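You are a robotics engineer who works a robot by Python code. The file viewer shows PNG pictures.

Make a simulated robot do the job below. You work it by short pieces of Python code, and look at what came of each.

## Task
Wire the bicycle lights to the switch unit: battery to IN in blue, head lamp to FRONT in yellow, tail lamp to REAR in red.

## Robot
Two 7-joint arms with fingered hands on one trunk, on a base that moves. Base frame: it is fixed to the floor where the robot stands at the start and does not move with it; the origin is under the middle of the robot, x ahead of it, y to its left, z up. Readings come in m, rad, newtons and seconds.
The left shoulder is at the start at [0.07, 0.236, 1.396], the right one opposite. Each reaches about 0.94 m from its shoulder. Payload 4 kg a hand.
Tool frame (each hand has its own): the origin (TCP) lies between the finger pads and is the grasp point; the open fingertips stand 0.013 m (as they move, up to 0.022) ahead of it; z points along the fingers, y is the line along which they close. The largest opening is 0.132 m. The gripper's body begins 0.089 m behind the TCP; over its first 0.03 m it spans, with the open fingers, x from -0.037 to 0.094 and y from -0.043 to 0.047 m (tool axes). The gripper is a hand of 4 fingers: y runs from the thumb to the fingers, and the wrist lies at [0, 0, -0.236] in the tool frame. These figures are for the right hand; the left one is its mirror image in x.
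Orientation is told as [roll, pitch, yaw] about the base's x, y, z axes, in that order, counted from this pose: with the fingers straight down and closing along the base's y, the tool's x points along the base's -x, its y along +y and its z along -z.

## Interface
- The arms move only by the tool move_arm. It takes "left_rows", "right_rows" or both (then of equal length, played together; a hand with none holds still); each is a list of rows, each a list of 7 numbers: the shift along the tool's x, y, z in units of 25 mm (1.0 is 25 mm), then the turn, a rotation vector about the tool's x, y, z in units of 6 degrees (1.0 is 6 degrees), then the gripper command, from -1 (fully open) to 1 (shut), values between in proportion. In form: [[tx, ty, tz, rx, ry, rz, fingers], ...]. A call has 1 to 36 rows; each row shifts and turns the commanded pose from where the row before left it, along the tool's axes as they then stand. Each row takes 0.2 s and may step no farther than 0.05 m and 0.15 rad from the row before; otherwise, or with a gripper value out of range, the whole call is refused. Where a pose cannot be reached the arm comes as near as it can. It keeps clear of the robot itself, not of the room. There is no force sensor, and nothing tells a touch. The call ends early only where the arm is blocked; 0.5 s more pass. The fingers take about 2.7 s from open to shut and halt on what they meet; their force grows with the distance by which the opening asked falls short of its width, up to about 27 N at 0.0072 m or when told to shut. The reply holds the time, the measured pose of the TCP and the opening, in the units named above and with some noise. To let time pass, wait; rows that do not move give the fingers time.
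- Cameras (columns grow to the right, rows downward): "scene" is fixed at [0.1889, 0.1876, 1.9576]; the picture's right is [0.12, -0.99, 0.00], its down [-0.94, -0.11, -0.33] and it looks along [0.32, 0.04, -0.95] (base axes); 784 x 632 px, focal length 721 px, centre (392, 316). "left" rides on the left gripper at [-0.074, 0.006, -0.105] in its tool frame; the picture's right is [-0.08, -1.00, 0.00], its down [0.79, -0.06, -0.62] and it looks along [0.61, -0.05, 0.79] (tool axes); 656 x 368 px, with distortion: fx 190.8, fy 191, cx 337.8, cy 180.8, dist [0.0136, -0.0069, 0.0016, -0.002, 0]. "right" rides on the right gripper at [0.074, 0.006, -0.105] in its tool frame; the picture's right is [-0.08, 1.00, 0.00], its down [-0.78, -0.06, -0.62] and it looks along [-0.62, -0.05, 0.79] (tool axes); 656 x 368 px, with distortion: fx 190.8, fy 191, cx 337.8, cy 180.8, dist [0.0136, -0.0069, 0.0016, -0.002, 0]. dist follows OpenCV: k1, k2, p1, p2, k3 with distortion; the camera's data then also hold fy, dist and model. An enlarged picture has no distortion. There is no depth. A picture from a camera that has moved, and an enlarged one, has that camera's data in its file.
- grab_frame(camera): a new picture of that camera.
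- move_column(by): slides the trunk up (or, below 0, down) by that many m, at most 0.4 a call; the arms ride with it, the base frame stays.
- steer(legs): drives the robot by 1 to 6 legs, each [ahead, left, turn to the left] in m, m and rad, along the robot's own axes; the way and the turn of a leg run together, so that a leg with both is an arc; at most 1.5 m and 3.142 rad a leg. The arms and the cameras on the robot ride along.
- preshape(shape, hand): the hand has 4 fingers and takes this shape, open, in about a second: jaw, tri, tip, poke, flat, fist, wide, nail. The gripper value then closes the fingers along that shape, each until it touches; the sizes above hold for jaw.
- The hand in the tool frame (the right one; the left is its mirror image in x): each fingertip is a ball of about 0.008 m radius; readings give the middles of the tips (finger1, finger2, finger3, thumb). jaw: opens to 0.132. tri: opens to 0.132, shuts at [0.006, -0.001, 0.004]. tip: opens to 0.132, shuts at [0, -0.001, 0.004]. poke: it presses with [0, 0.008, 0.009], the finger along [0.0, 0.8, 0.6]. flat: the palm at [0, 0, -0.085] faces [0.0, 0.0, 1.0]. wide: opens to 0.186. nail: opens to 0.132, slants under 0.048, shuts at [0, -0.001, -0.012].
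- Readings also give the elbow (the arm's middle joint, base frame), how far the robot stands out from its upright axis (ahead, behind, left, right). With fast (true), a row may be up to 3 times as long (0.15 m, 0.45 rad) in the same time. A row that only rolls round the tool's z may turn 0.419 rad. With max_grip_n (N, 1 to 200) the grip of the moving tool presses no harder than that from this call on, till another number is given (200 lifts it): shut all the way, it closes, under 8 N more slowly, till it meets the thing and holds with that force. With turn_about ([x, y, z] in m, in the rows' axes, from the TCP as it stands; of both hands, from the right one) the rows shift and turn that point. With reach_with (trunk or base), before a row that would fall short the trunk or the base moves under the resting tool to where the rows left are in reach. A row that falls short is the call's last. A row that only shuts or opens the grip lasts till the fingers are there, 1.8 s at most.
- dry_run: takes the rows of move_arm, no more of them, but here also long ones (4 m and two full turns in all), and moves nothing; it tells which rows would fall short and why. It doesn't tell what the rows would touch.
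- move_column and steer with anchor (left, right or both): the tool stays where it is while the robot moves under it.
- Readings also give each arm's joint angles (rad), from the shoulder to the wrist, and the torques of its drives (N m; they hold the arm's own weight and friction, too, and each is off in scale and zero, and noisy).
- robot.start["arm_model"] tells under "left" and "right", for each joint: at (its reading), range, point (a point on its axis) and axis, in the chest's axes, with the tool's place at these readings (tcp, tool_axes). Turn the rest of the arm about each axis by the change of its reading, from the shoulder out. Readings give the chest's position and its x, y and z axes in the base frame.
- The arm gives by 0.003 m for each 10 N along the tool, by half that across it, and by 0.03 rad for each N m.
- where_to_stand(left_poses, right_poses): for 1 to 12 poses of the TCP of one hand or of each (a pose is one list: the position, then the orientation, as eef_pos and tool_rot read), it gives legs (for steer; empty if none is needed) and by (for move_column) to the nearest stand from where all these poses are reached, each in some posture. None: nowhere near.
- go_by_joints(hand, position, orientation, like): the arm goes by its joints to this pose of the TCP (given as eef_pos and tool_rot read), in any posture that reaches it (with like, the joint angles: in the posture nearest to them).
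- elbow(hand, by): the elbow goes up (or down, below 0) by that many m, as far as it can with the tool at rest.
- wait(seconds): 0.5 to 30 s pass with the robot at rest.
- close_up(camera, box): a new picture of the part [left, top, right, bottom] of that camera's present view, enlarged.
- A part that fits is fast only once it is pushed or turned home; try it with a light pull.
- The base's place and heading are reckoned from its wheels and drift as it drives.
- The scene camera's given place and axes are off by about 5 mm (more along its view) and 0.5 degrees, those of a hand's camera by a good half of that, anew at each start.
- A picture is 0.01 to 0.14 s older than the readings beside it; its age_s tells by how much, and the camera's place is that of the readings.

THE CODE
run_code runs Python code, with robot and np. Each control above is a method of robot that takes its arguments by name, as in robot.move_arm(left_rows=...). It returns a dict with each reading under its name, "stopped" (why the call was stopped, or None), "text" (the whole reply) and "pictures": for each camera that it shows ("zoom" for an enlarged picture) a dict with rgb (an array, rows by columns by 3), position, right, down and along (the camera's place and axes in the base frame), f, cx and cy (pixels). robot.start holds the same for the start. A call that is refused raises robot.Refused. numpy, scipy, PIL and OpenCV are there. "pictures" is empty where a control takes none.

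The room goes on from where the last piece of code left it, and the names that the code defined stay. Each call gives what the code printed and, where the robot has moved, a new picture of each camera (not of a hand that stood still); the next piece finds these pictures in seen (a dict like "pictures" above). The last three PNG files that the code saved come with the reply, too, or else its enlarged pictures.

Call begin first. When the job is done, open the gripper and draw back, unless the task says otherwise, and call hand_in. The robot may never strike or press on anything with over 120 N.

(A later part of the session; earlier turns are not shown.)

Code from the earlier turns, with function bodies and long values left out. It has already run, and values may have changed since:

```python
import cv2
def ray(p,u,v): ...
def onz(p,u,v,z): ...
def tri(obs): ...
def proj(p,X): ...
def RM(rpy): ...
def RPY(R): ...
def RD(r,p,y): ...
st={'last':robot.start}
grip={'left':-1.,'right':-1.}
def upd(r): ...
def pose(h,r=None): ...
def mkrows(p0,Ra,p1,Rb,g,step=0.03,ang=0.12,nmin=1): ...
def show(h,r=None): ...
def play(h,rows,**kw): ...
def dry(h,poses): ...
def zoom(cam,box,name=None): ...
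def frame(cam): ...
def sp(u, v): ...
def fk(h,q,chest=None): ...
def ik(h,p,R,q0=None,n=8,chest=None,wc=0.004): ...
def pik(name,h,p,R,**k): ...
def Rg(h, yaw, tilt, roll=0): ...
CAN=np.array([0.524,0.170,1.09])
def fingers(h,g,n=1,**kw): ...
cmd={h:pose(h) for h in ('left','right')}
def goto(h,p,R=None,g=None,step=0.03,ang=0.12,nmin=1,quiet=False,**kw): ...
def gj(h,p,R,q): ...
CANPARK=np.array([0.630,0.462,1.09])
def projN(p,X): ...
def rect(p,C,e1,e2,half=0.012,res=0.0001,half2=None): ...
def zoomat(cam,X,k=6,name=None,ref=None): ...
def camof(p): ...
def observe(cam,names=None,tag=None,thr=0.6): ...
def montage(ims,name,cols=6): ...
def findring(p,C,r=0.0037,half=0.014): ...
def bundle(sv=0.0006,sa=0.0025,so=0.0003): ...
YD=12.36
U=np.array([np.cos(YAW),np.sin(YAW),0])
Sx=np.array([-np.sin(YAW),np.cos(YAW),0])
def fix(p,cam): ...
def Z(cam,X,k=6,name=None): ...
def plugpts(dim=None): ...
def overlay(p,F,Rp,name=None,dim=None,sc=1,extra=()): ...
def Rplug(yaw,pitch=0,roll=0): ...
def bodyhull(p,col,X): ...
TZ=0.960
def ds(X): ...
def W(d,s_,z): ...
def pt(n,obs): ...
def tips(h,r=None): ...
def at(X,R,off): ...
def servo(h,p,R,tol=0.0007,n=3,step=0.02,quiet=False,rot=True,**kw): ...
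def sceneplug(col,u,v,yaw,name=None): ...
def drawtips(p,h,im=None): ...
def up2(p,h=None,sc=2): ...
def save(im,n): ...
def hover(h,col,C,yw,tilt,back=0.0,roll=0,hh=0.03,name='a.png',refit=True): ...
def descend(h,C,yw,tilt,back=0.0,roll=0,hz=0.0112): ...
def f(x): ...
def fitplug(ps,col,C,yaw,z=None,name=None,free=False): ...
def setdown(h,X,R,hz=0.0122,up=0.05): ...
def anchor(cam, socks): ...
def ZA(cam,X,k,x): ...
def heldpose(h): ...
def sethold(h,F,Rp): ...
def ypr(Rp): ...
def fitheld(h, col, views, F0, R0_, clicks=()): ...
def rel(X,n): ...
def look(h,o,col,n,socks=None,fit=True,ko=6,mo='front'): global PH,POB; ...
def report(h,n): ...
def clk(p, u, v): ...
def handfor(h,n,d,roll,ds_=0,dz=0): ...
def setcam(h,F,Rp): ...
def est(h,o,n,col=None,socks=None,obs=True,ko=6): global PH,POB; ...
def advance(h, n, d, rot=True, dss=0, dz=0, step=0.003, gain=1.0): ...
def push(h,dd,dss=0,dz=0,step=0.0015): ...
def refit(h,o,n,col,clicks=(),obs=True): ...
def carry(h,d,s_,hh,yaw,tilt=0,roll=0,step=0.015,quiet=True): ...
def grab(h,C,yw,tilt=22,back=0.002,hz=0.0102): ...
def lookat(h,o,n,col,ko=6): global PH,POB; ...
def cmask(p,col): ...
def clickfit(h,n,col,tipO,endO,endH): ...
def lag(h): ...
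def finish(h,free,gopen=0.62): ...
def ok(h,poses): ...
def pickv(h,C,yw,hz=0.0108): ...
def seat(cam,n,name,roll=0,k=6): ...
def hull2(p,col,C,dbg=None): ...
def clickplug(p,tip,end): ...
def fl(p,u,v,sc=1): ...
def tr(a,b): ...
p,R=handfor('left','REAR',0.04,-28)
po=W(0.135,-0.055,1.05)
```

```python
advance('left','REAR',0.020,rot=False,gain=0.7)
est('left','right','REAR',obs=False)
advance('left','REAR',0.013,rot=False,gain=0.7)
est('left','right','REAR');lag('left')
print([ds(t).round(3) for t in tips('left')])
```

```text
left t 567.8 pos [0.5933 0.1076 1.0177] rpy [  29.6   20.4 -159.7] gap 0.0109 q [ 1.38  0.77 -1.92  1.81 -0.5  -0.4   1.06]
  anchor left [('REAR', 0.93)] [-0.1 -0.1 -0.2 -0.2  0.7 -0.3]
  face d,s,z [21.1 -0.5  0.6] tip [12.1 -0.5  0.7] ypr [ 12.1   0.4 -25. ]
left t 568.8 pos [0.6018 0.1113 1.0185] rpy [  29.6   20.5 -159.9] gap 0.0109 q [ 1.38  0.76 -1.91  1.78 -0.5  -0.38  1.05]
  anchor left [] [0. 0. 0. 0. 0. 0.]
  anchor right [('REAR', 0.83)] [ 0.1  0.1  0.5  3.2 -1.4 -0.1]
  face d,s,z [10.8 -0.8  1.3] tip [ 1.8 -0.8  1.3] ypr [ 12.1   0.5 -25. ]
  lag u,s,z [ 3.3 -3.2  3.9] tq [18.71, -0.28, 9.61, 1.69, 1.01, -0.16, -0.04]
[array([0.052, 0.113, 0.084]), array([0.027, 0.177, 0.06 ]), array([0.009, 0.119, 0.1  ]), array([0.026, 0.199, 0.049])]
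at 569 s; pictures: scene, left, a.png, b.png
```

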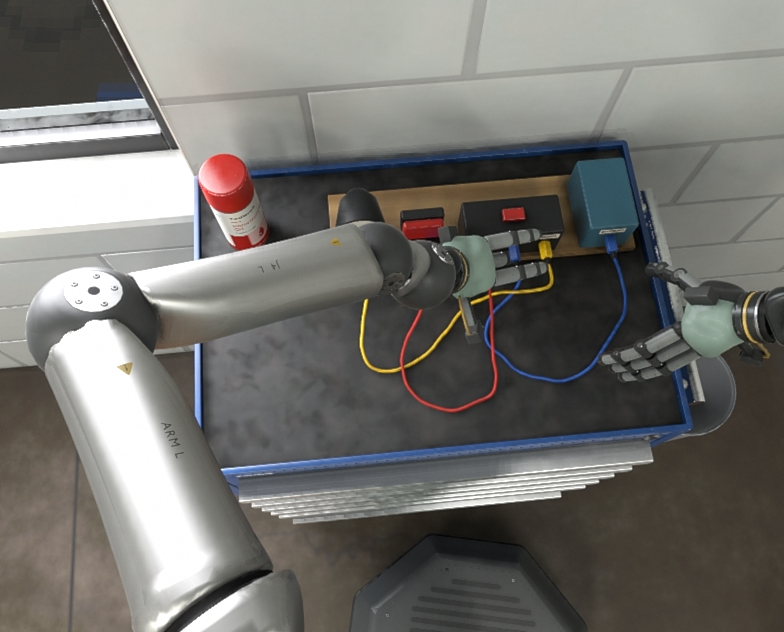

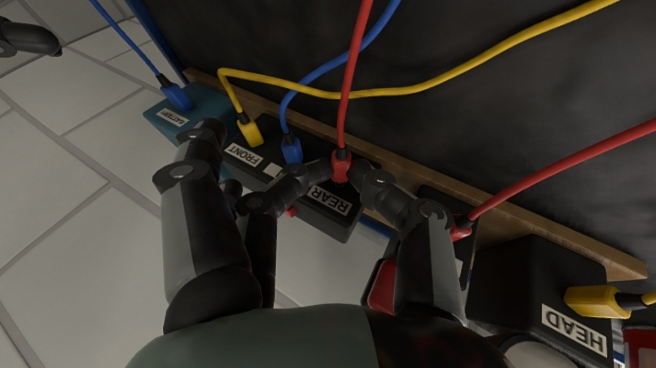

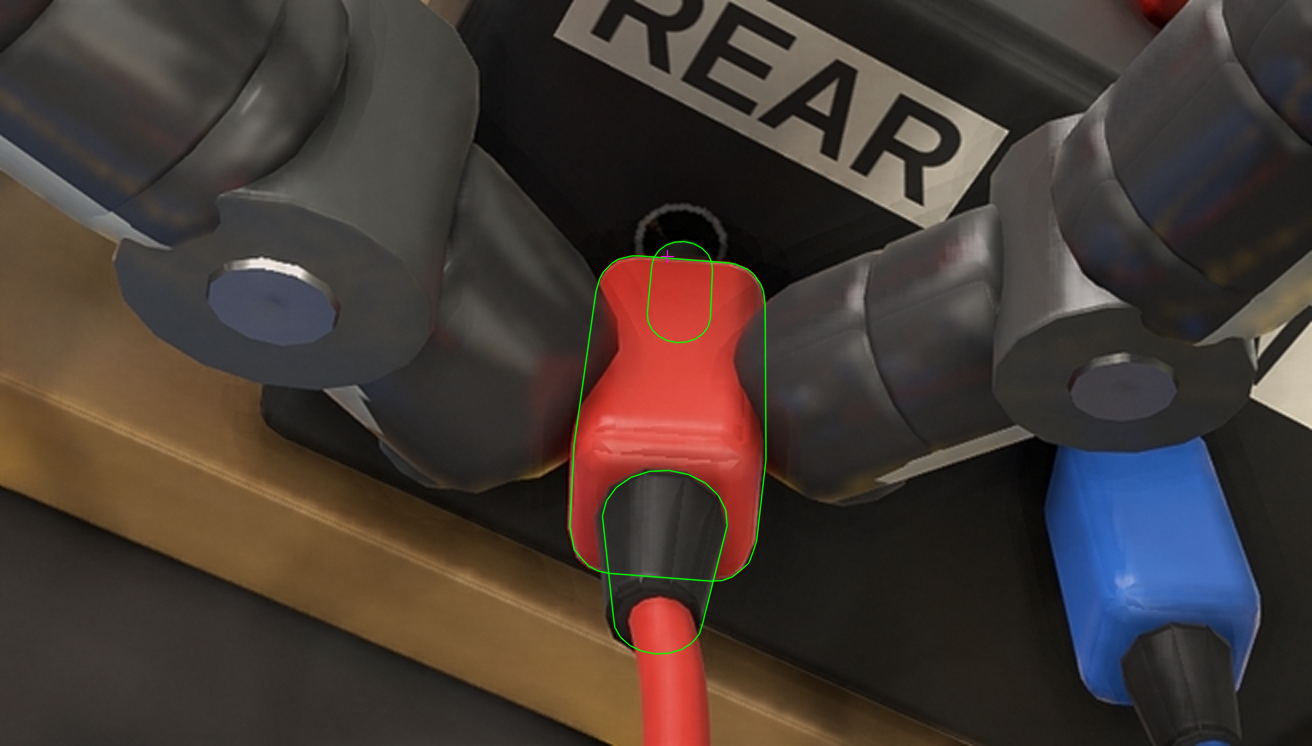

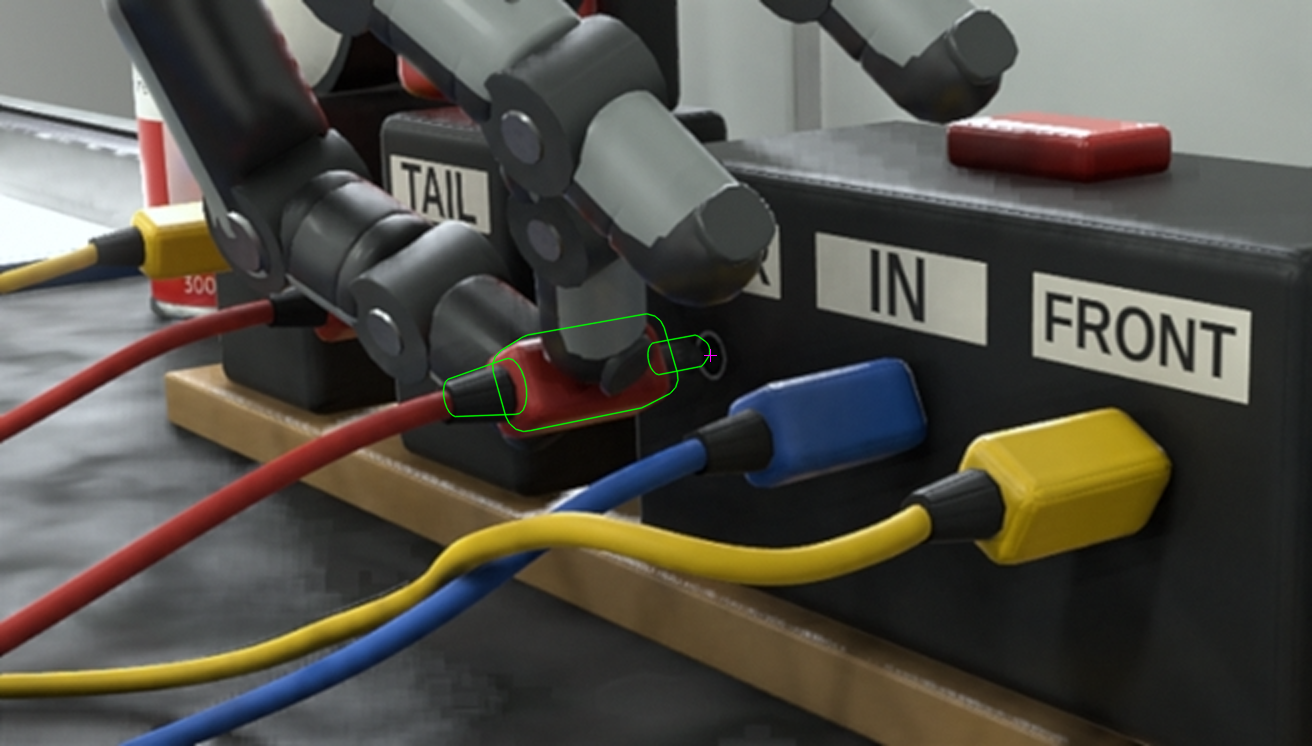

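```python
push('left',0.006,0,-0.0002)
push('left',0.003)
est('left','right','REAR')
```

```text
left t 570.3 pos [0.6061 0.1118 1.0169] rpy [  29.7   20.5 -160. ] gap 0.0106 q [ 1.38  0.76 -1.91  1.76 -0.5  -0.36  1.05]
  lag u,s,z [ 1.6 -3.6  2.5] tq [19.73, 0.69, 10.41, 0.5, 1.49, -0.65, 0.02] tips [[-0.0002, 0.0097, 0.0039], [-0.0004, -0.0151, 0.0031]]
left t 571.1 pos [0.608  0.1117 1.0163] rpy [  29.5   20.2 -160.1] gap 0.0107 q [ 1.38  0.75 -1.9   1.75 -0.51 -0.35  1.05]
  lag u,s,z [ 0.5 -4.1  1.9] tq [20.76, 0.49, 11.08, -0.04, 1.81, -0.89, 0.0] tips [[-0.0002, 0.0097, 0.0039], [-0.0006, -0.0142, 0.0019]]
  anchor left [] [0. 0. 0. 0. 0. 0.]
  anchor right [] [0. 0. 0. 0. 0. 0.]
  face d,s,z [ 5.1 -1.6 -0.7] tip [-3.9 -1.6 -0.7] ypr [ 11.9   0.1 -24.9]
at 571 s; pictures: scene, left, a.png, b.png
```

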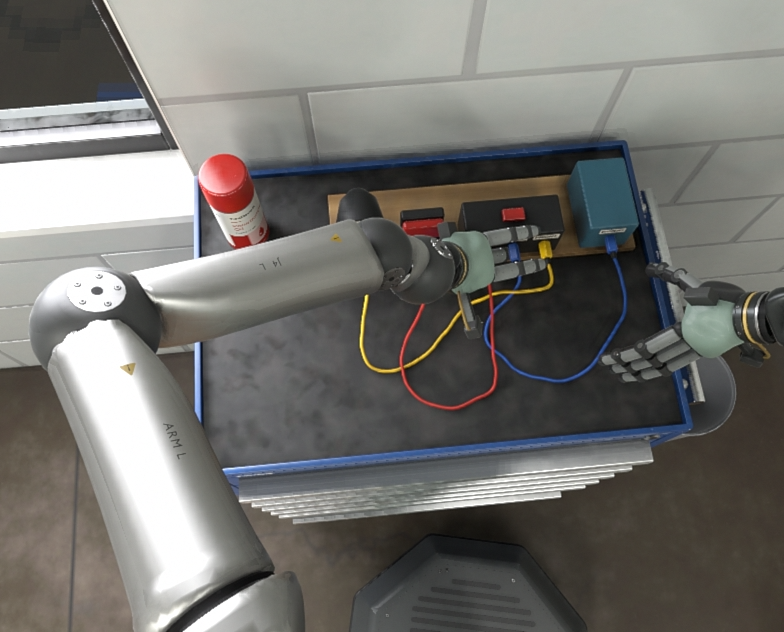

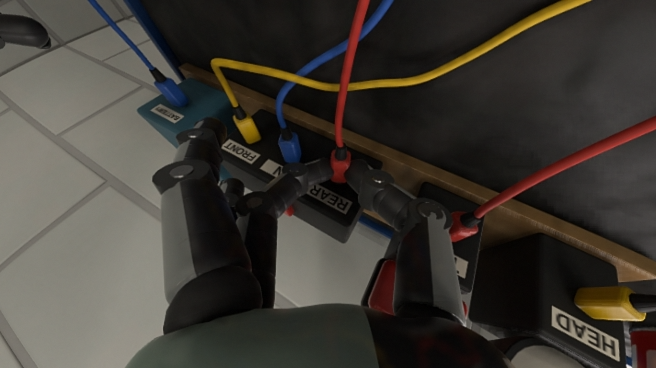

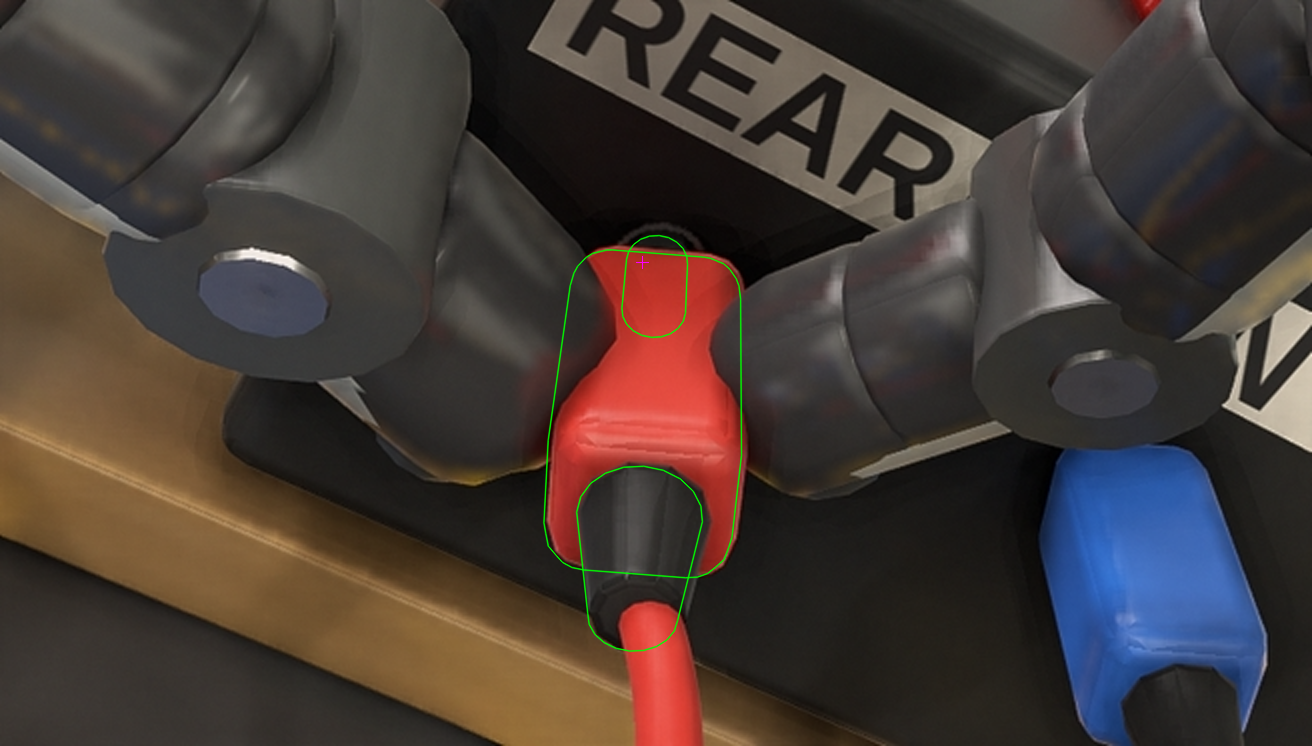

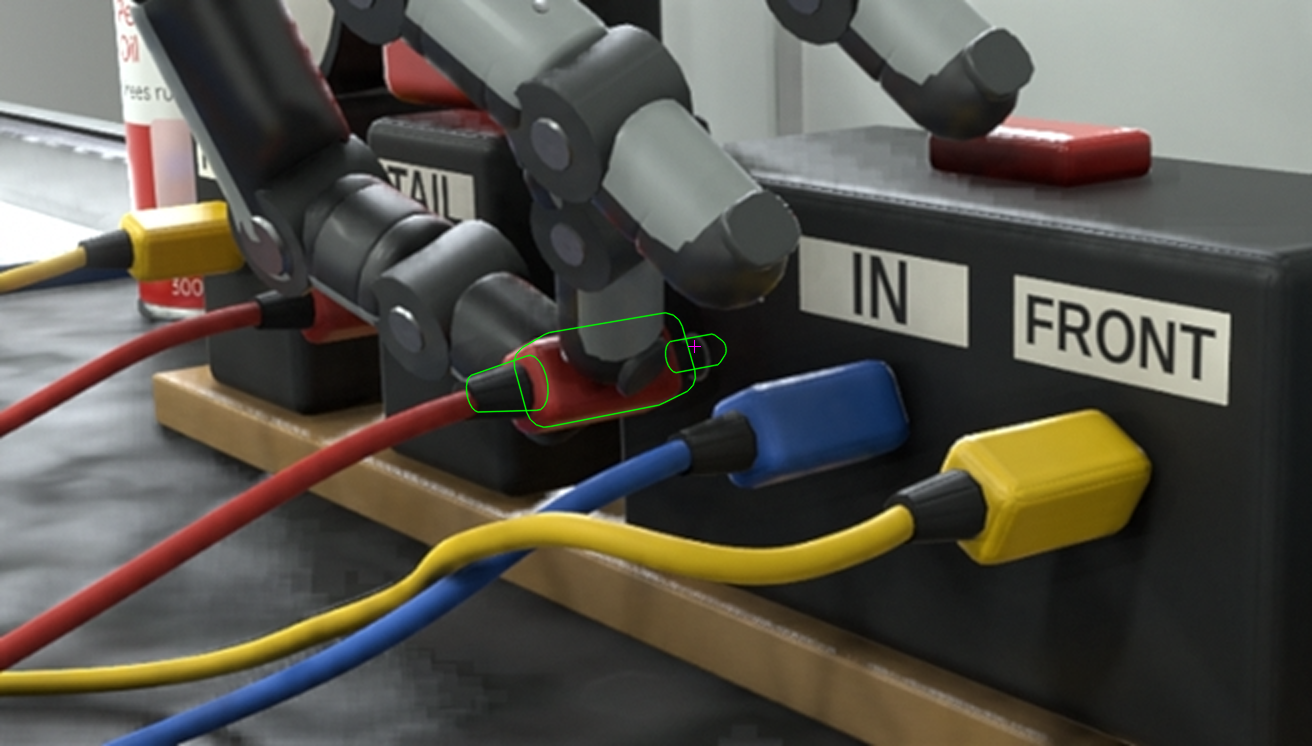

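```python
push('left',0.003,0.0003,0)
push('left',0.002)
push('left',0.002)
est('left','right','REAR');print([ds(t).round(3) for t in tips('left')])
```

```text
left t 571.8 pos [0.6089 0.1133 1.0182] rpy [  29.5   20.1 -160.2] gap 0.0107 q [ 1.38  0.75 -1.9   1.75 -0.51 -0.34  1.04]
  lag u,s,z [-1.3 -3.   3.8] tq [21.42, 1.34, 11.47, -1.64, 1.96, -1.39, -0.06] tips [[-0.0002, 0.0097, 0.0039], [-0.0006, -0.0142, 0.0019]]
left t 572.4 pos [0.61   0.1142 1.0182] rpy [  29.6   20.  -160.3] gap 0.0107 q [ 1.38  0.75 -1.9   1.74 -0.51 -0.34  1.04]
  lag u,s,z [-2.1 -2.4  3.8] tq [21.65, 1.7, 11.92, -2.53, 2.2, -1.69, -0.07] tips [[-0.0002, 0.0097, 0.0039], [-0.0006, -0.0142, 0.0019]]
left t 573.1 pos [0.6108 0.114  1.0172] rpy [  29.3   19.9 -160.3] gap 0.0105 q [ 1.38  0.75 -1.9   1.73 -0.51 -0.33  1.04]
  lag u,s,z [-3.3 -2.7  2.8] tq [22.76, 2.27, 12.34, -3.87, 2.55, -2.08, -0.06] tips [[-0.0002, 0.0097, 0.0039], [-0.0006, -0.0142, 0.0019]]
  anchor left [] [0. 0. 0. 0. 0. 0.]
  anchor right [] [0. 0. 0. 0. 0. 0.]
  face d,s,z [ 3.1 -0.4 -2. ] tip [-5.9 -0.5 -2.1] ypr [ 11.8  -0.2 -24.9]
[array([0.043, 0.114, 0.082]), array([0.018, 0.178, 0.058]), array([-0.   ,  0.12 ,  0.097]), array([0.018, 0.2  , 0.049])]
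at 573 s; pictures: scene, left, a.png, b.png
```

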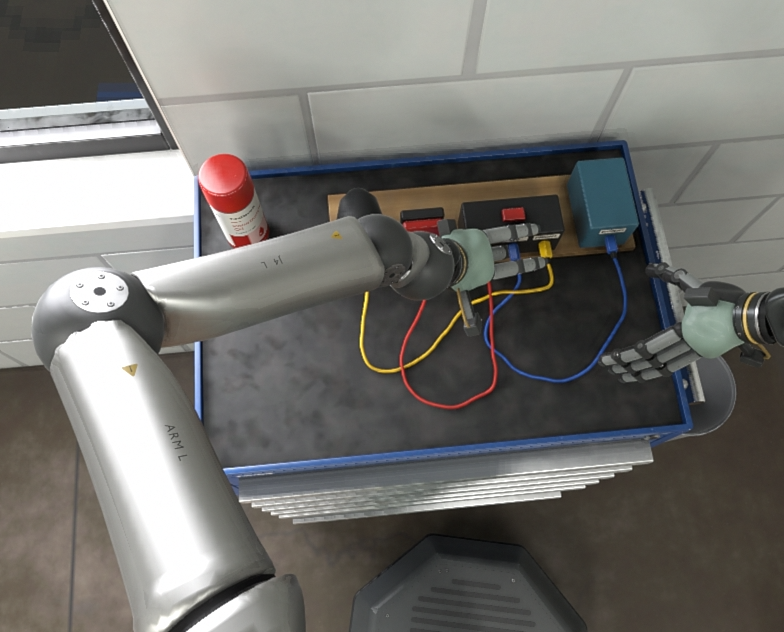

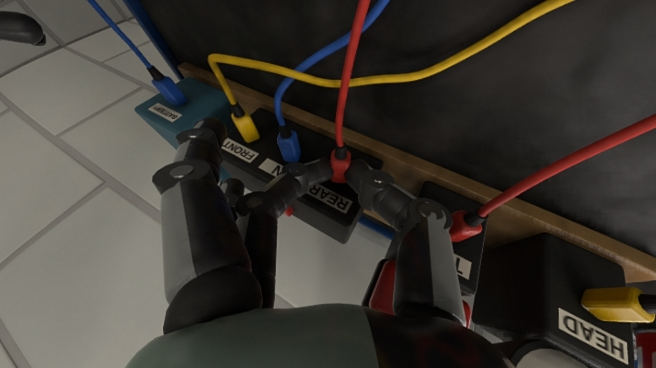

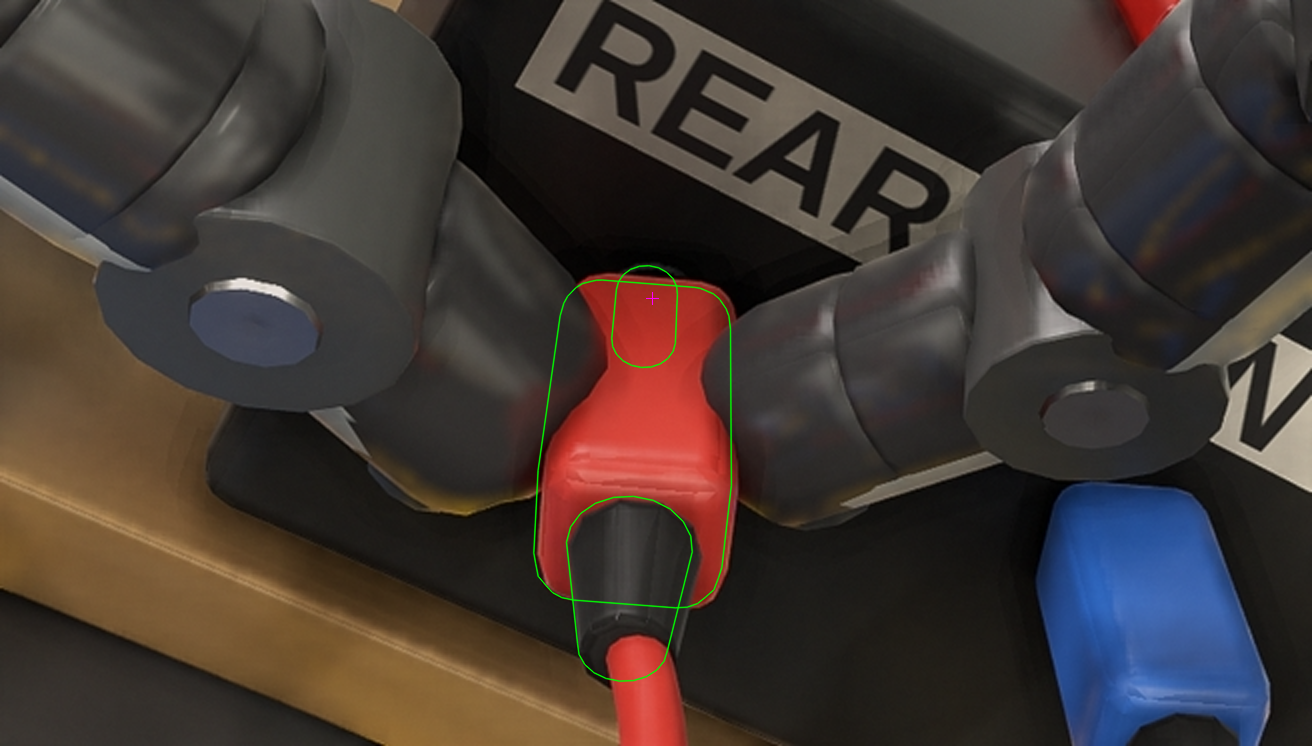

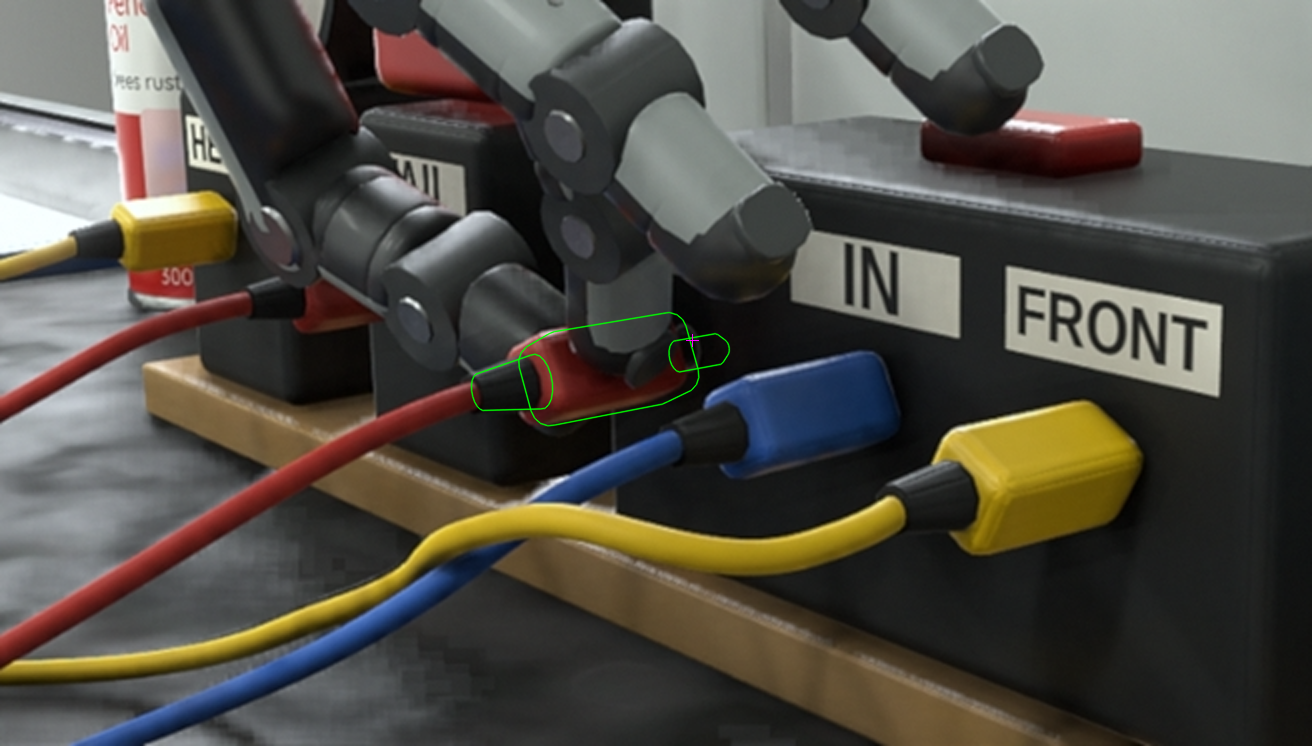

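```python
push('left',0.002,0,0.0003)
est('left','right','REAR');print([ds(t).round(3) for t in tips('left')])
```

```text
left t 573.8 pos [0.6149 0.1139 1.018 ] rpy [  29.5   19.9 -160.3] gap 0.0105 q [ 1.38  0.74 -1.9   1.72 -0.52 -0.33  1.04]
  lag u,s,z [-1.3 -3.7  3.3] tq [22.74, 1.96, 12.12, -1.72, 2.46, -1.64, 0.03] tips [[-0.0002, 0.0097, 0.0039], [-0.0006, -0.0142, 0.0019]]
  anchor left [] [0. 0. 0. 0. 0. 0.]
  anchor right [] [0. 0. 0. 0. 0. 0.]
  face d,s,z [-1.3 -1.7  0.8] tip [-10.3  -1.7   0.8] ypr [ 11.8  -0.1 -24.9]
[array([0.039, 0.113, 0.083]), array([0.014, 0.177, 0.059]), array([-0.004,  0.119,  0.098]), array([0.014, 0.199, 0.05 ])]
at 574 s; pictures: scene, left, a.png, b.png
```

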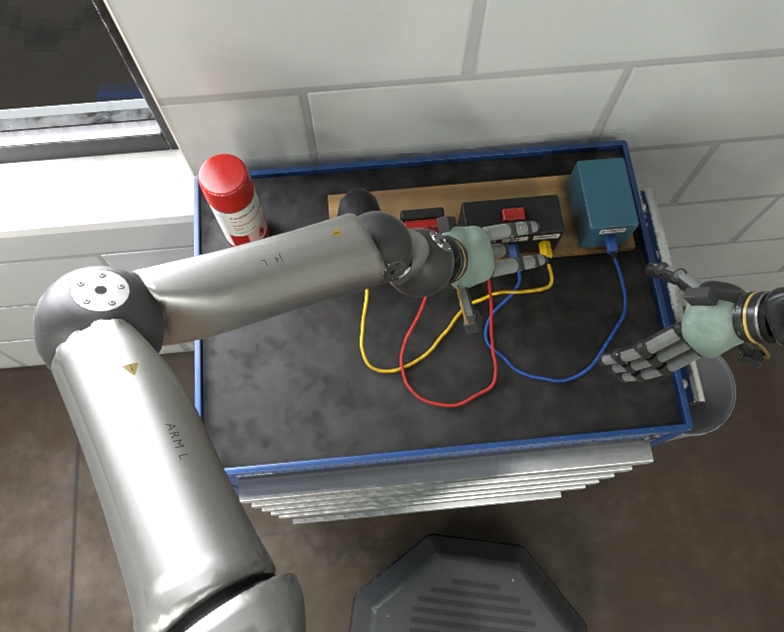

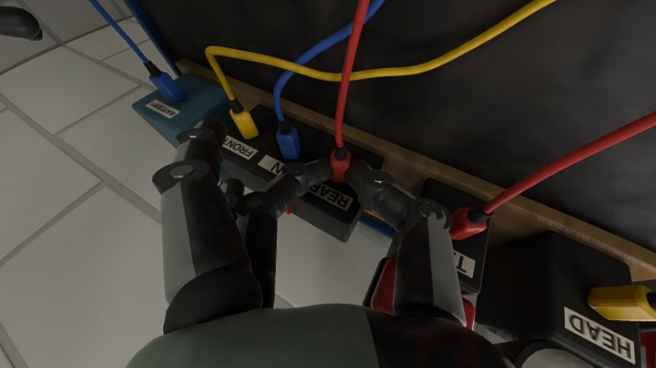

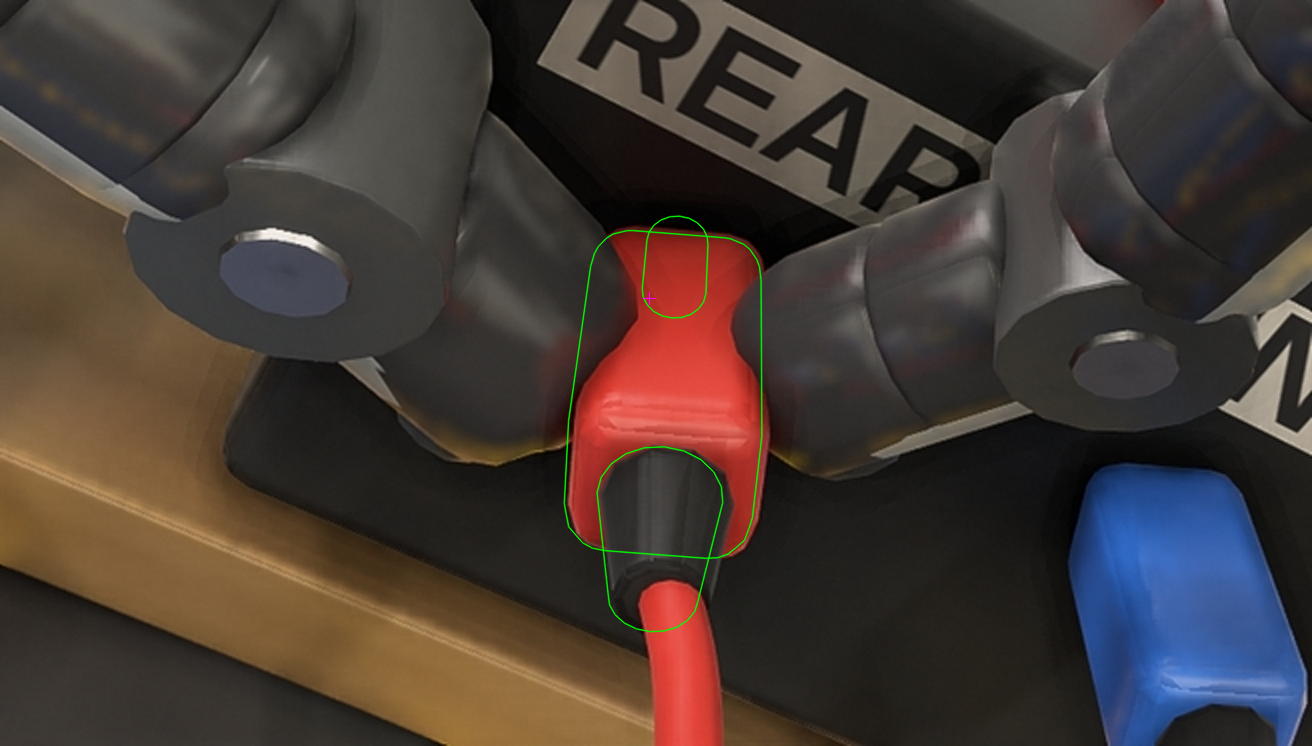

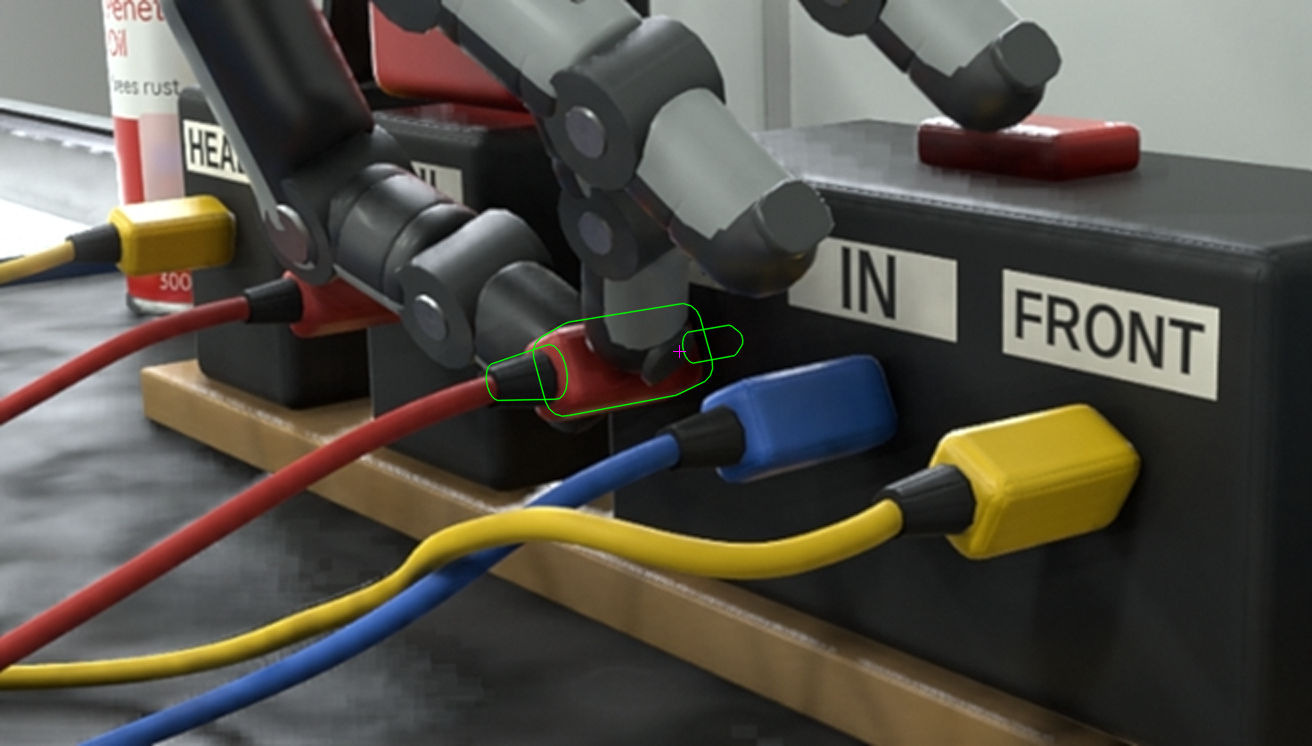

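```python
finish('left',0.0033)
goto('left',cmd['left'][0]-0.02*U+[0,0,0.05],quiet=True)
goto('left',W(0.17,0.40,1.19),Rg('left',YD,0))
seat('right','REAR','a.png',roll=-25)
p=Z('scene',W(0.11,0.25,TZ),2.4,'b.png');PS=p
```

```text
left t 574.2 pos [0.6153 0.1141 1.0182] rpy [  29.5   19.9 -160.3] gap 0.0105 q [ 1.38  0.74 -1.9   1.72 -0.52 -0.32  1.04]
  lag u,s,z [-2.4 -3.6  3.5] tq [22.43, 1.25, 12.06, -2.75, 2.7, -1.72, 0.02] tips [[-0.0002, 0.0097, 0.0039], [-0.0006, -0.0142, 0.0019]]
left t 575.9 pos [0.6137 0.1139 1.0174] rpy [  29.6   20.3 -159.9] gap 0.0105 q [ 1.38  0.75 -1.9   1.74 -0.51 -0.35  1.04]
  lag u,s,z [ 3.7 -3.5  2.7] tq [19.1, 0.57, 8.75, 2.21, 0.95, -0.08, 0.04] tips [[-0.0002, 0.0097, 0.0039], [0.0003, -0.0139, 0.0037]]
  moved on pull (mm) -1.6
left t 577.0 pos [0.6139 0.1137 1.0174] rpy [  29.6   20.2 -160.1] gap 0.0097 q [ 1.38  0.75 -1.9   1.73 -0.51 -0.34  1.04]
  lag u,s,z [ 0.8 -3.7  2.7] tq [18.81, -0.16, 9.61, 0.43, 1.35, -0.46, 0.02] tips [[0.0004, 0.0095, 0.0039], [-0.0001, -0.0149, 0.0027]]
left t 578.7 pos [0.6156 0.1153 1.0182] rpy [  29.6   20.2 -160.1] gap 0.0248 q [ 1.38  0.75 -1.9   1.73 -0.51 -0.34  1.04]
  tips [[-0.0226, 0.1014, -0.0108], [0.0003, 0.0211, 0.0049], [0.0228, 0.1019, -0.0114], [0.0003, -0.0233, 0.0042]]
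left t 581.3 pos [0.564  0.113  1.0637] rpy [  29.6   20.3 -159.9] gap 0.0248 q [ 1.45  0.85 -1.87  1.98 -0.61 -0.44  1.15]
    err mm [ 3.7 -2.   2.6] deg [ 0.3  -0.26  0.05]
left t 584.7 pos [0.4219 0.2868 1.1916] rpy [  -0.2    0.4 -167.6] gap 0.0245 q [ 2.17  1.   -2.13  2.24 -1.34  0.21  1.39]
    err mm [ 4.3 -1.8  1.6] deg [ 0.25 -0.35 -0.01]
  anchor right [] [0. 0. 0. 0. 0. 0.]
at 585 s; pictures: scene, left, a.png, b.png
```

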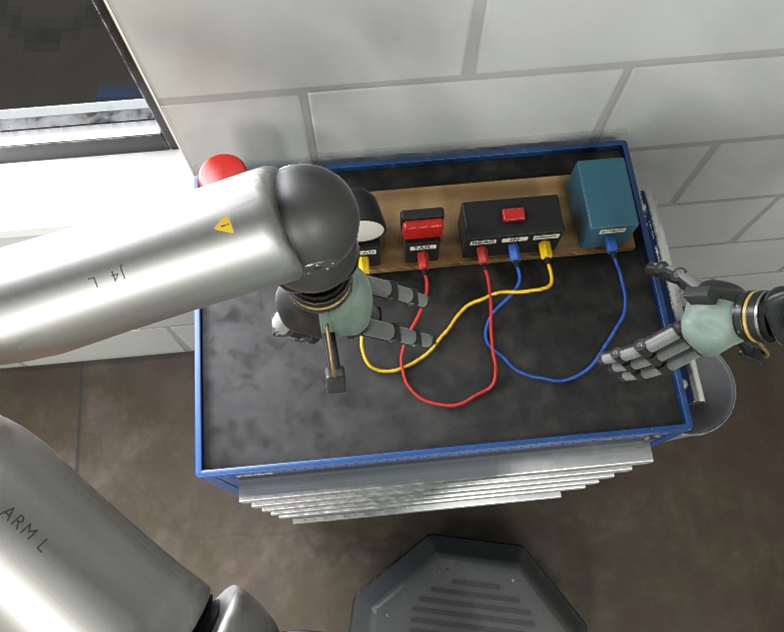

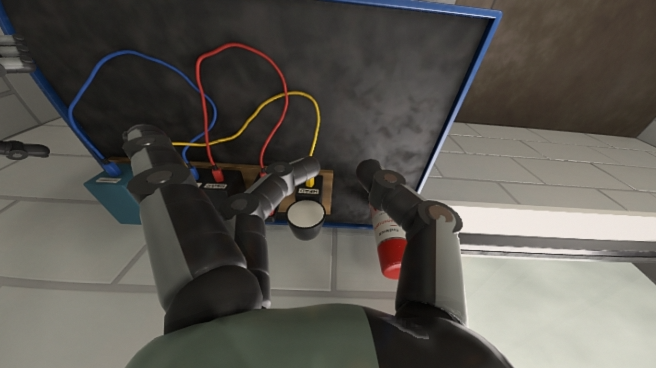

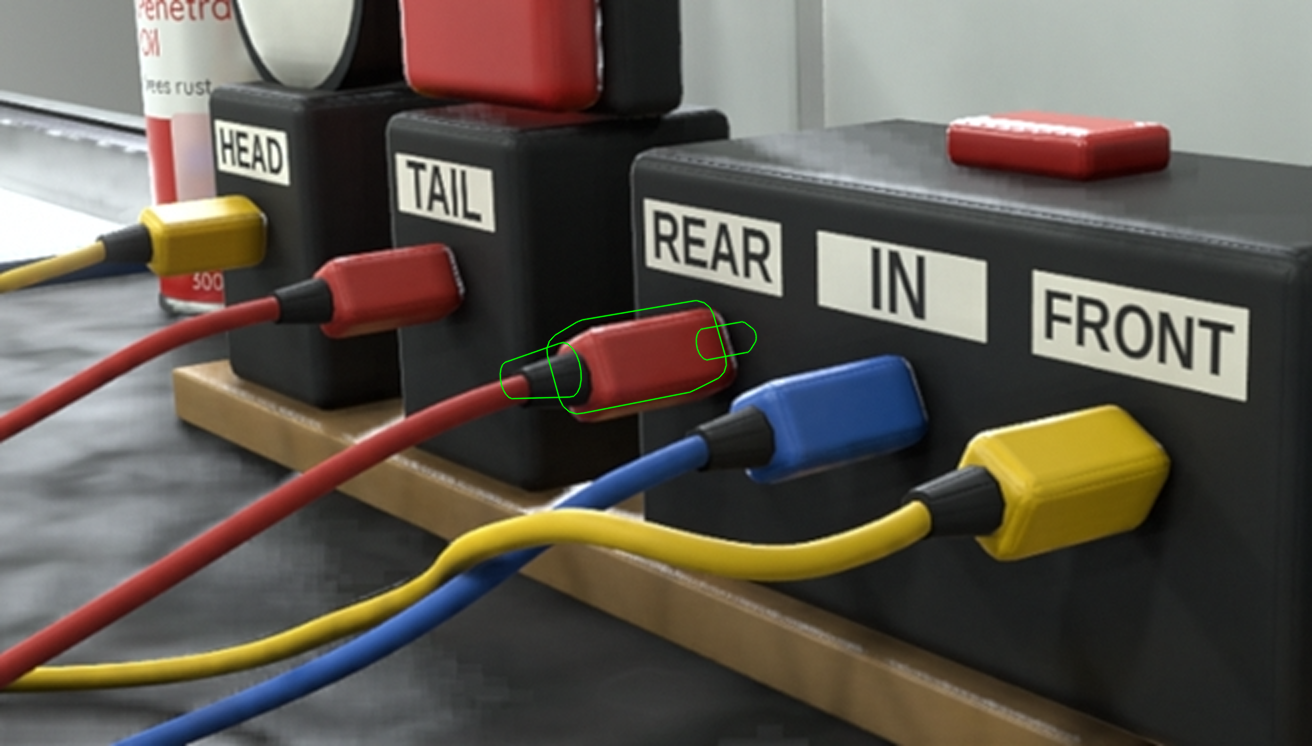

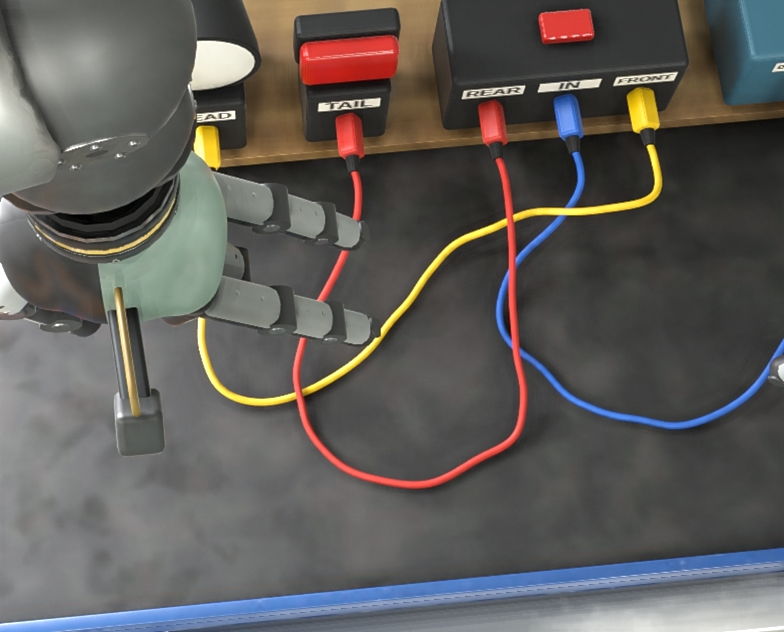

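```python
goto('left',W(0.22,0.50,1.20))
def topmap(name,z=0.002,marks=(),d0=-0.02,d1=0.28,s0=0.02,s1=0.46,res=0.0004):
    p=Z('scene',W((d0+d1)/2,(s0+s1)/2,TZ),1.9)
    dd,ss=np.meshgrid(np.arange(d0,d1,res),np.arange(s1,s0,-res),indexing='ij')
    O=W(0,0,TZ+z);X=O-dd[...,None]*U+ss[...,None]*Sx
    uv=projN(p,X.reshape(-1,3)).reshape(*dd.shape,2).astype(np.float32)
    im=cv2.remap(p['rgb'],uv[...,0],uv[...,1],cv2.INTER_CUBIC).copy()
    px=lambda d,s:(int(round((s1-s)/res)),int(round((d-d0)/res)))
    for d in np.arange(0,d1,0.05):
        cv2.line(im,px(d,s0),px(d,s1),(120,120,120),1);cv2.putText(im,'%.2f'%d,(2,px(d,0)[1]-3),0,0.5,(255,255,255),1)
    for s in np.arange(0.05,s1,0.05):
        cv2.line(im,px(d0,s),px(d1,s),(120,120,120),1);cv2.putText(im,'%.2f'%s,(px(0,s)[0]+2,im.shape[0]-5),0,0.5,(255,255,255),1)
    for d,s,r,c in marks: cv2.circle(im,px(d,s),int(r/res),c,1,cv2.LINE_AA)
    save(im,name)
print(CAN,ds([CAN[0],CAN[1],TZ]),CANPARK)
topmap('a.png',marks=[(0.091,0.261,0.033,(0,255,0)),(0.091,0.261,0.002,(0,255,0))])
```

```text
left t 586.1 pos [0.3519 0.3736 1.2023] rpy [  -0.1    0.4 -167.8] gap 0.0245 q [ 2.66  1.32 -2.55  2.38 -1.47  0.21  1.17]
    err mm [ 4.6 -2.   2.3] deg [ 0.14 -0.38 -0.12]
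[0.524 0.17  1.09 ] [0.0914 0.2614 0.    ] [0.63  0.462 1.09 ]
at 586 s; pictures: scene, left, a.png
```

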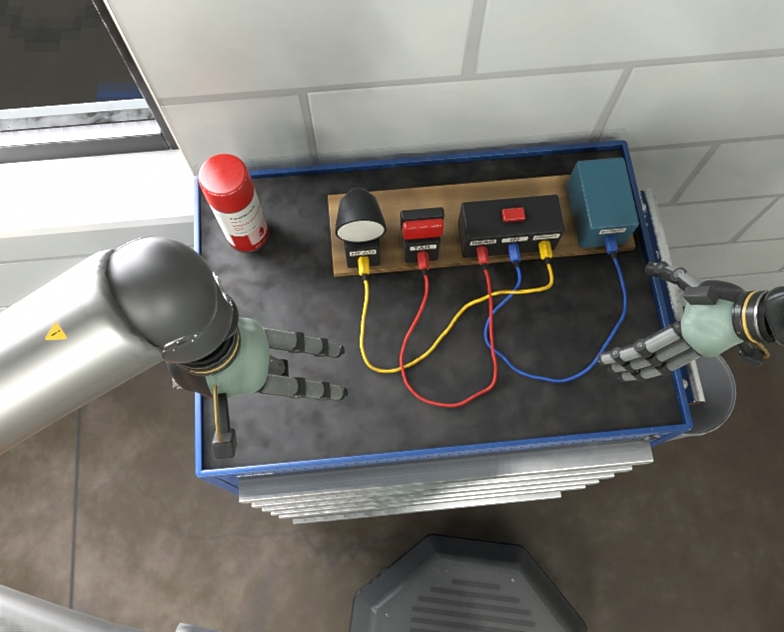

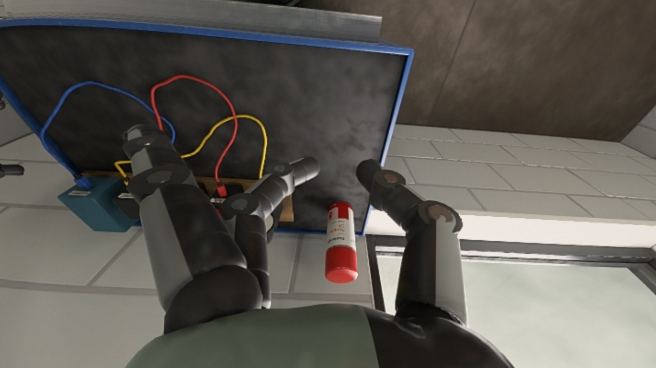

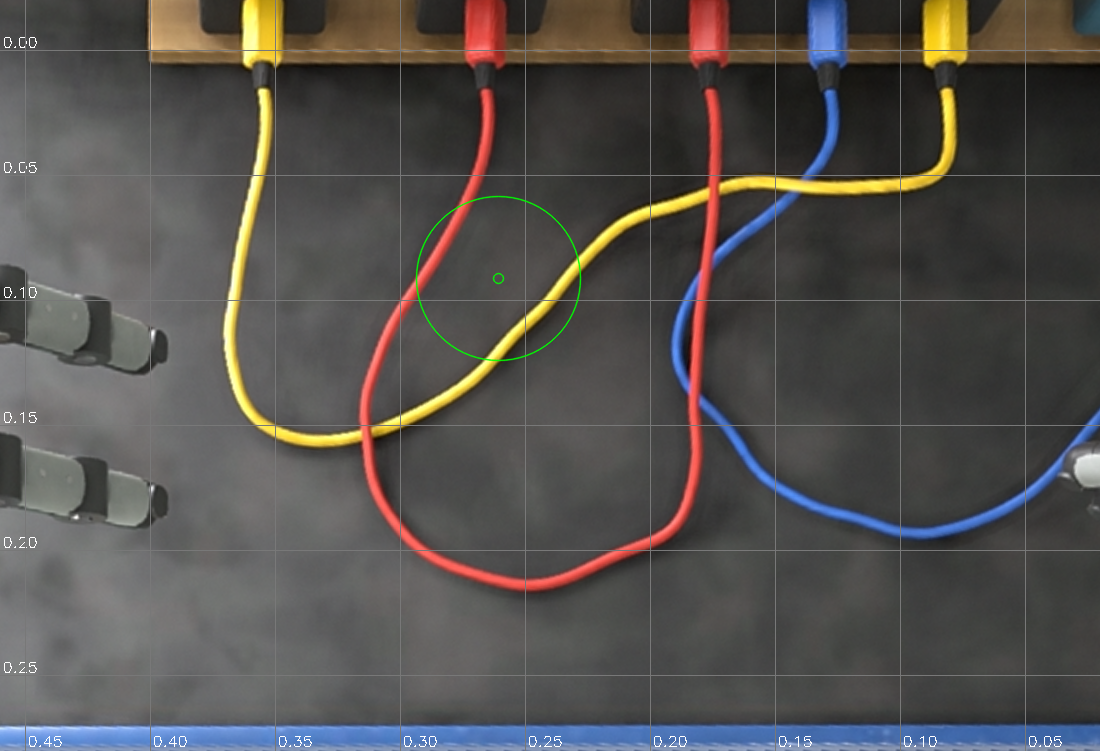

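```python
goto('right',W(0.16,0.04,1.11),Rg('right',YD,20),quiet=True)
r=upd(robot.preshape(shape='poke',hand='right'));print(r['right_fingertips'],grip)
goto('right',W(0.17,0.16,1.08),Rg('right',YD,20))
print(st['last']['right_fingertips']);print([ds(t).round(3) for t in tips('right')])
save(up2(Z('left',pose('right')[0]+[0,0,0.04],2.5)),'a.png')
```

```text
[[0.023, 0.0078, -0.0291], [0.0, 0.0096, -0.0299], [-0.0229, 0.0089, -0.0312], [-0.0002, 0.0029, 0.0041]] {'left': 0.62, 'right': -1}
right t 592.5 pos [0.4715 0.0535 1.0778] rpy [ -0.2 -20.2  12.7] gap 0.0 q [ 1.64  0.07 -1.9   1.87 -1.24 -0.39  1.56]
    err mm [ 2.5 -0.7 -2.2] deg [-0.17 -0.21  0.22]
[[0.023, 0.0105, -0.0322], [0.0, 0.0114, -0.0332], [-0.0233, 0.0107, -0.0332], [0.0, 0.0, 0.0042]]
[array([0.2  , 0.169, 0.14 ]), array([0.179, 0.17 , 0.149]), array([0.157, 0.17 , 0.157]), array([0.166, 0.159, 0.114])]
at 592 s; pictures: scene, right, a.png
```

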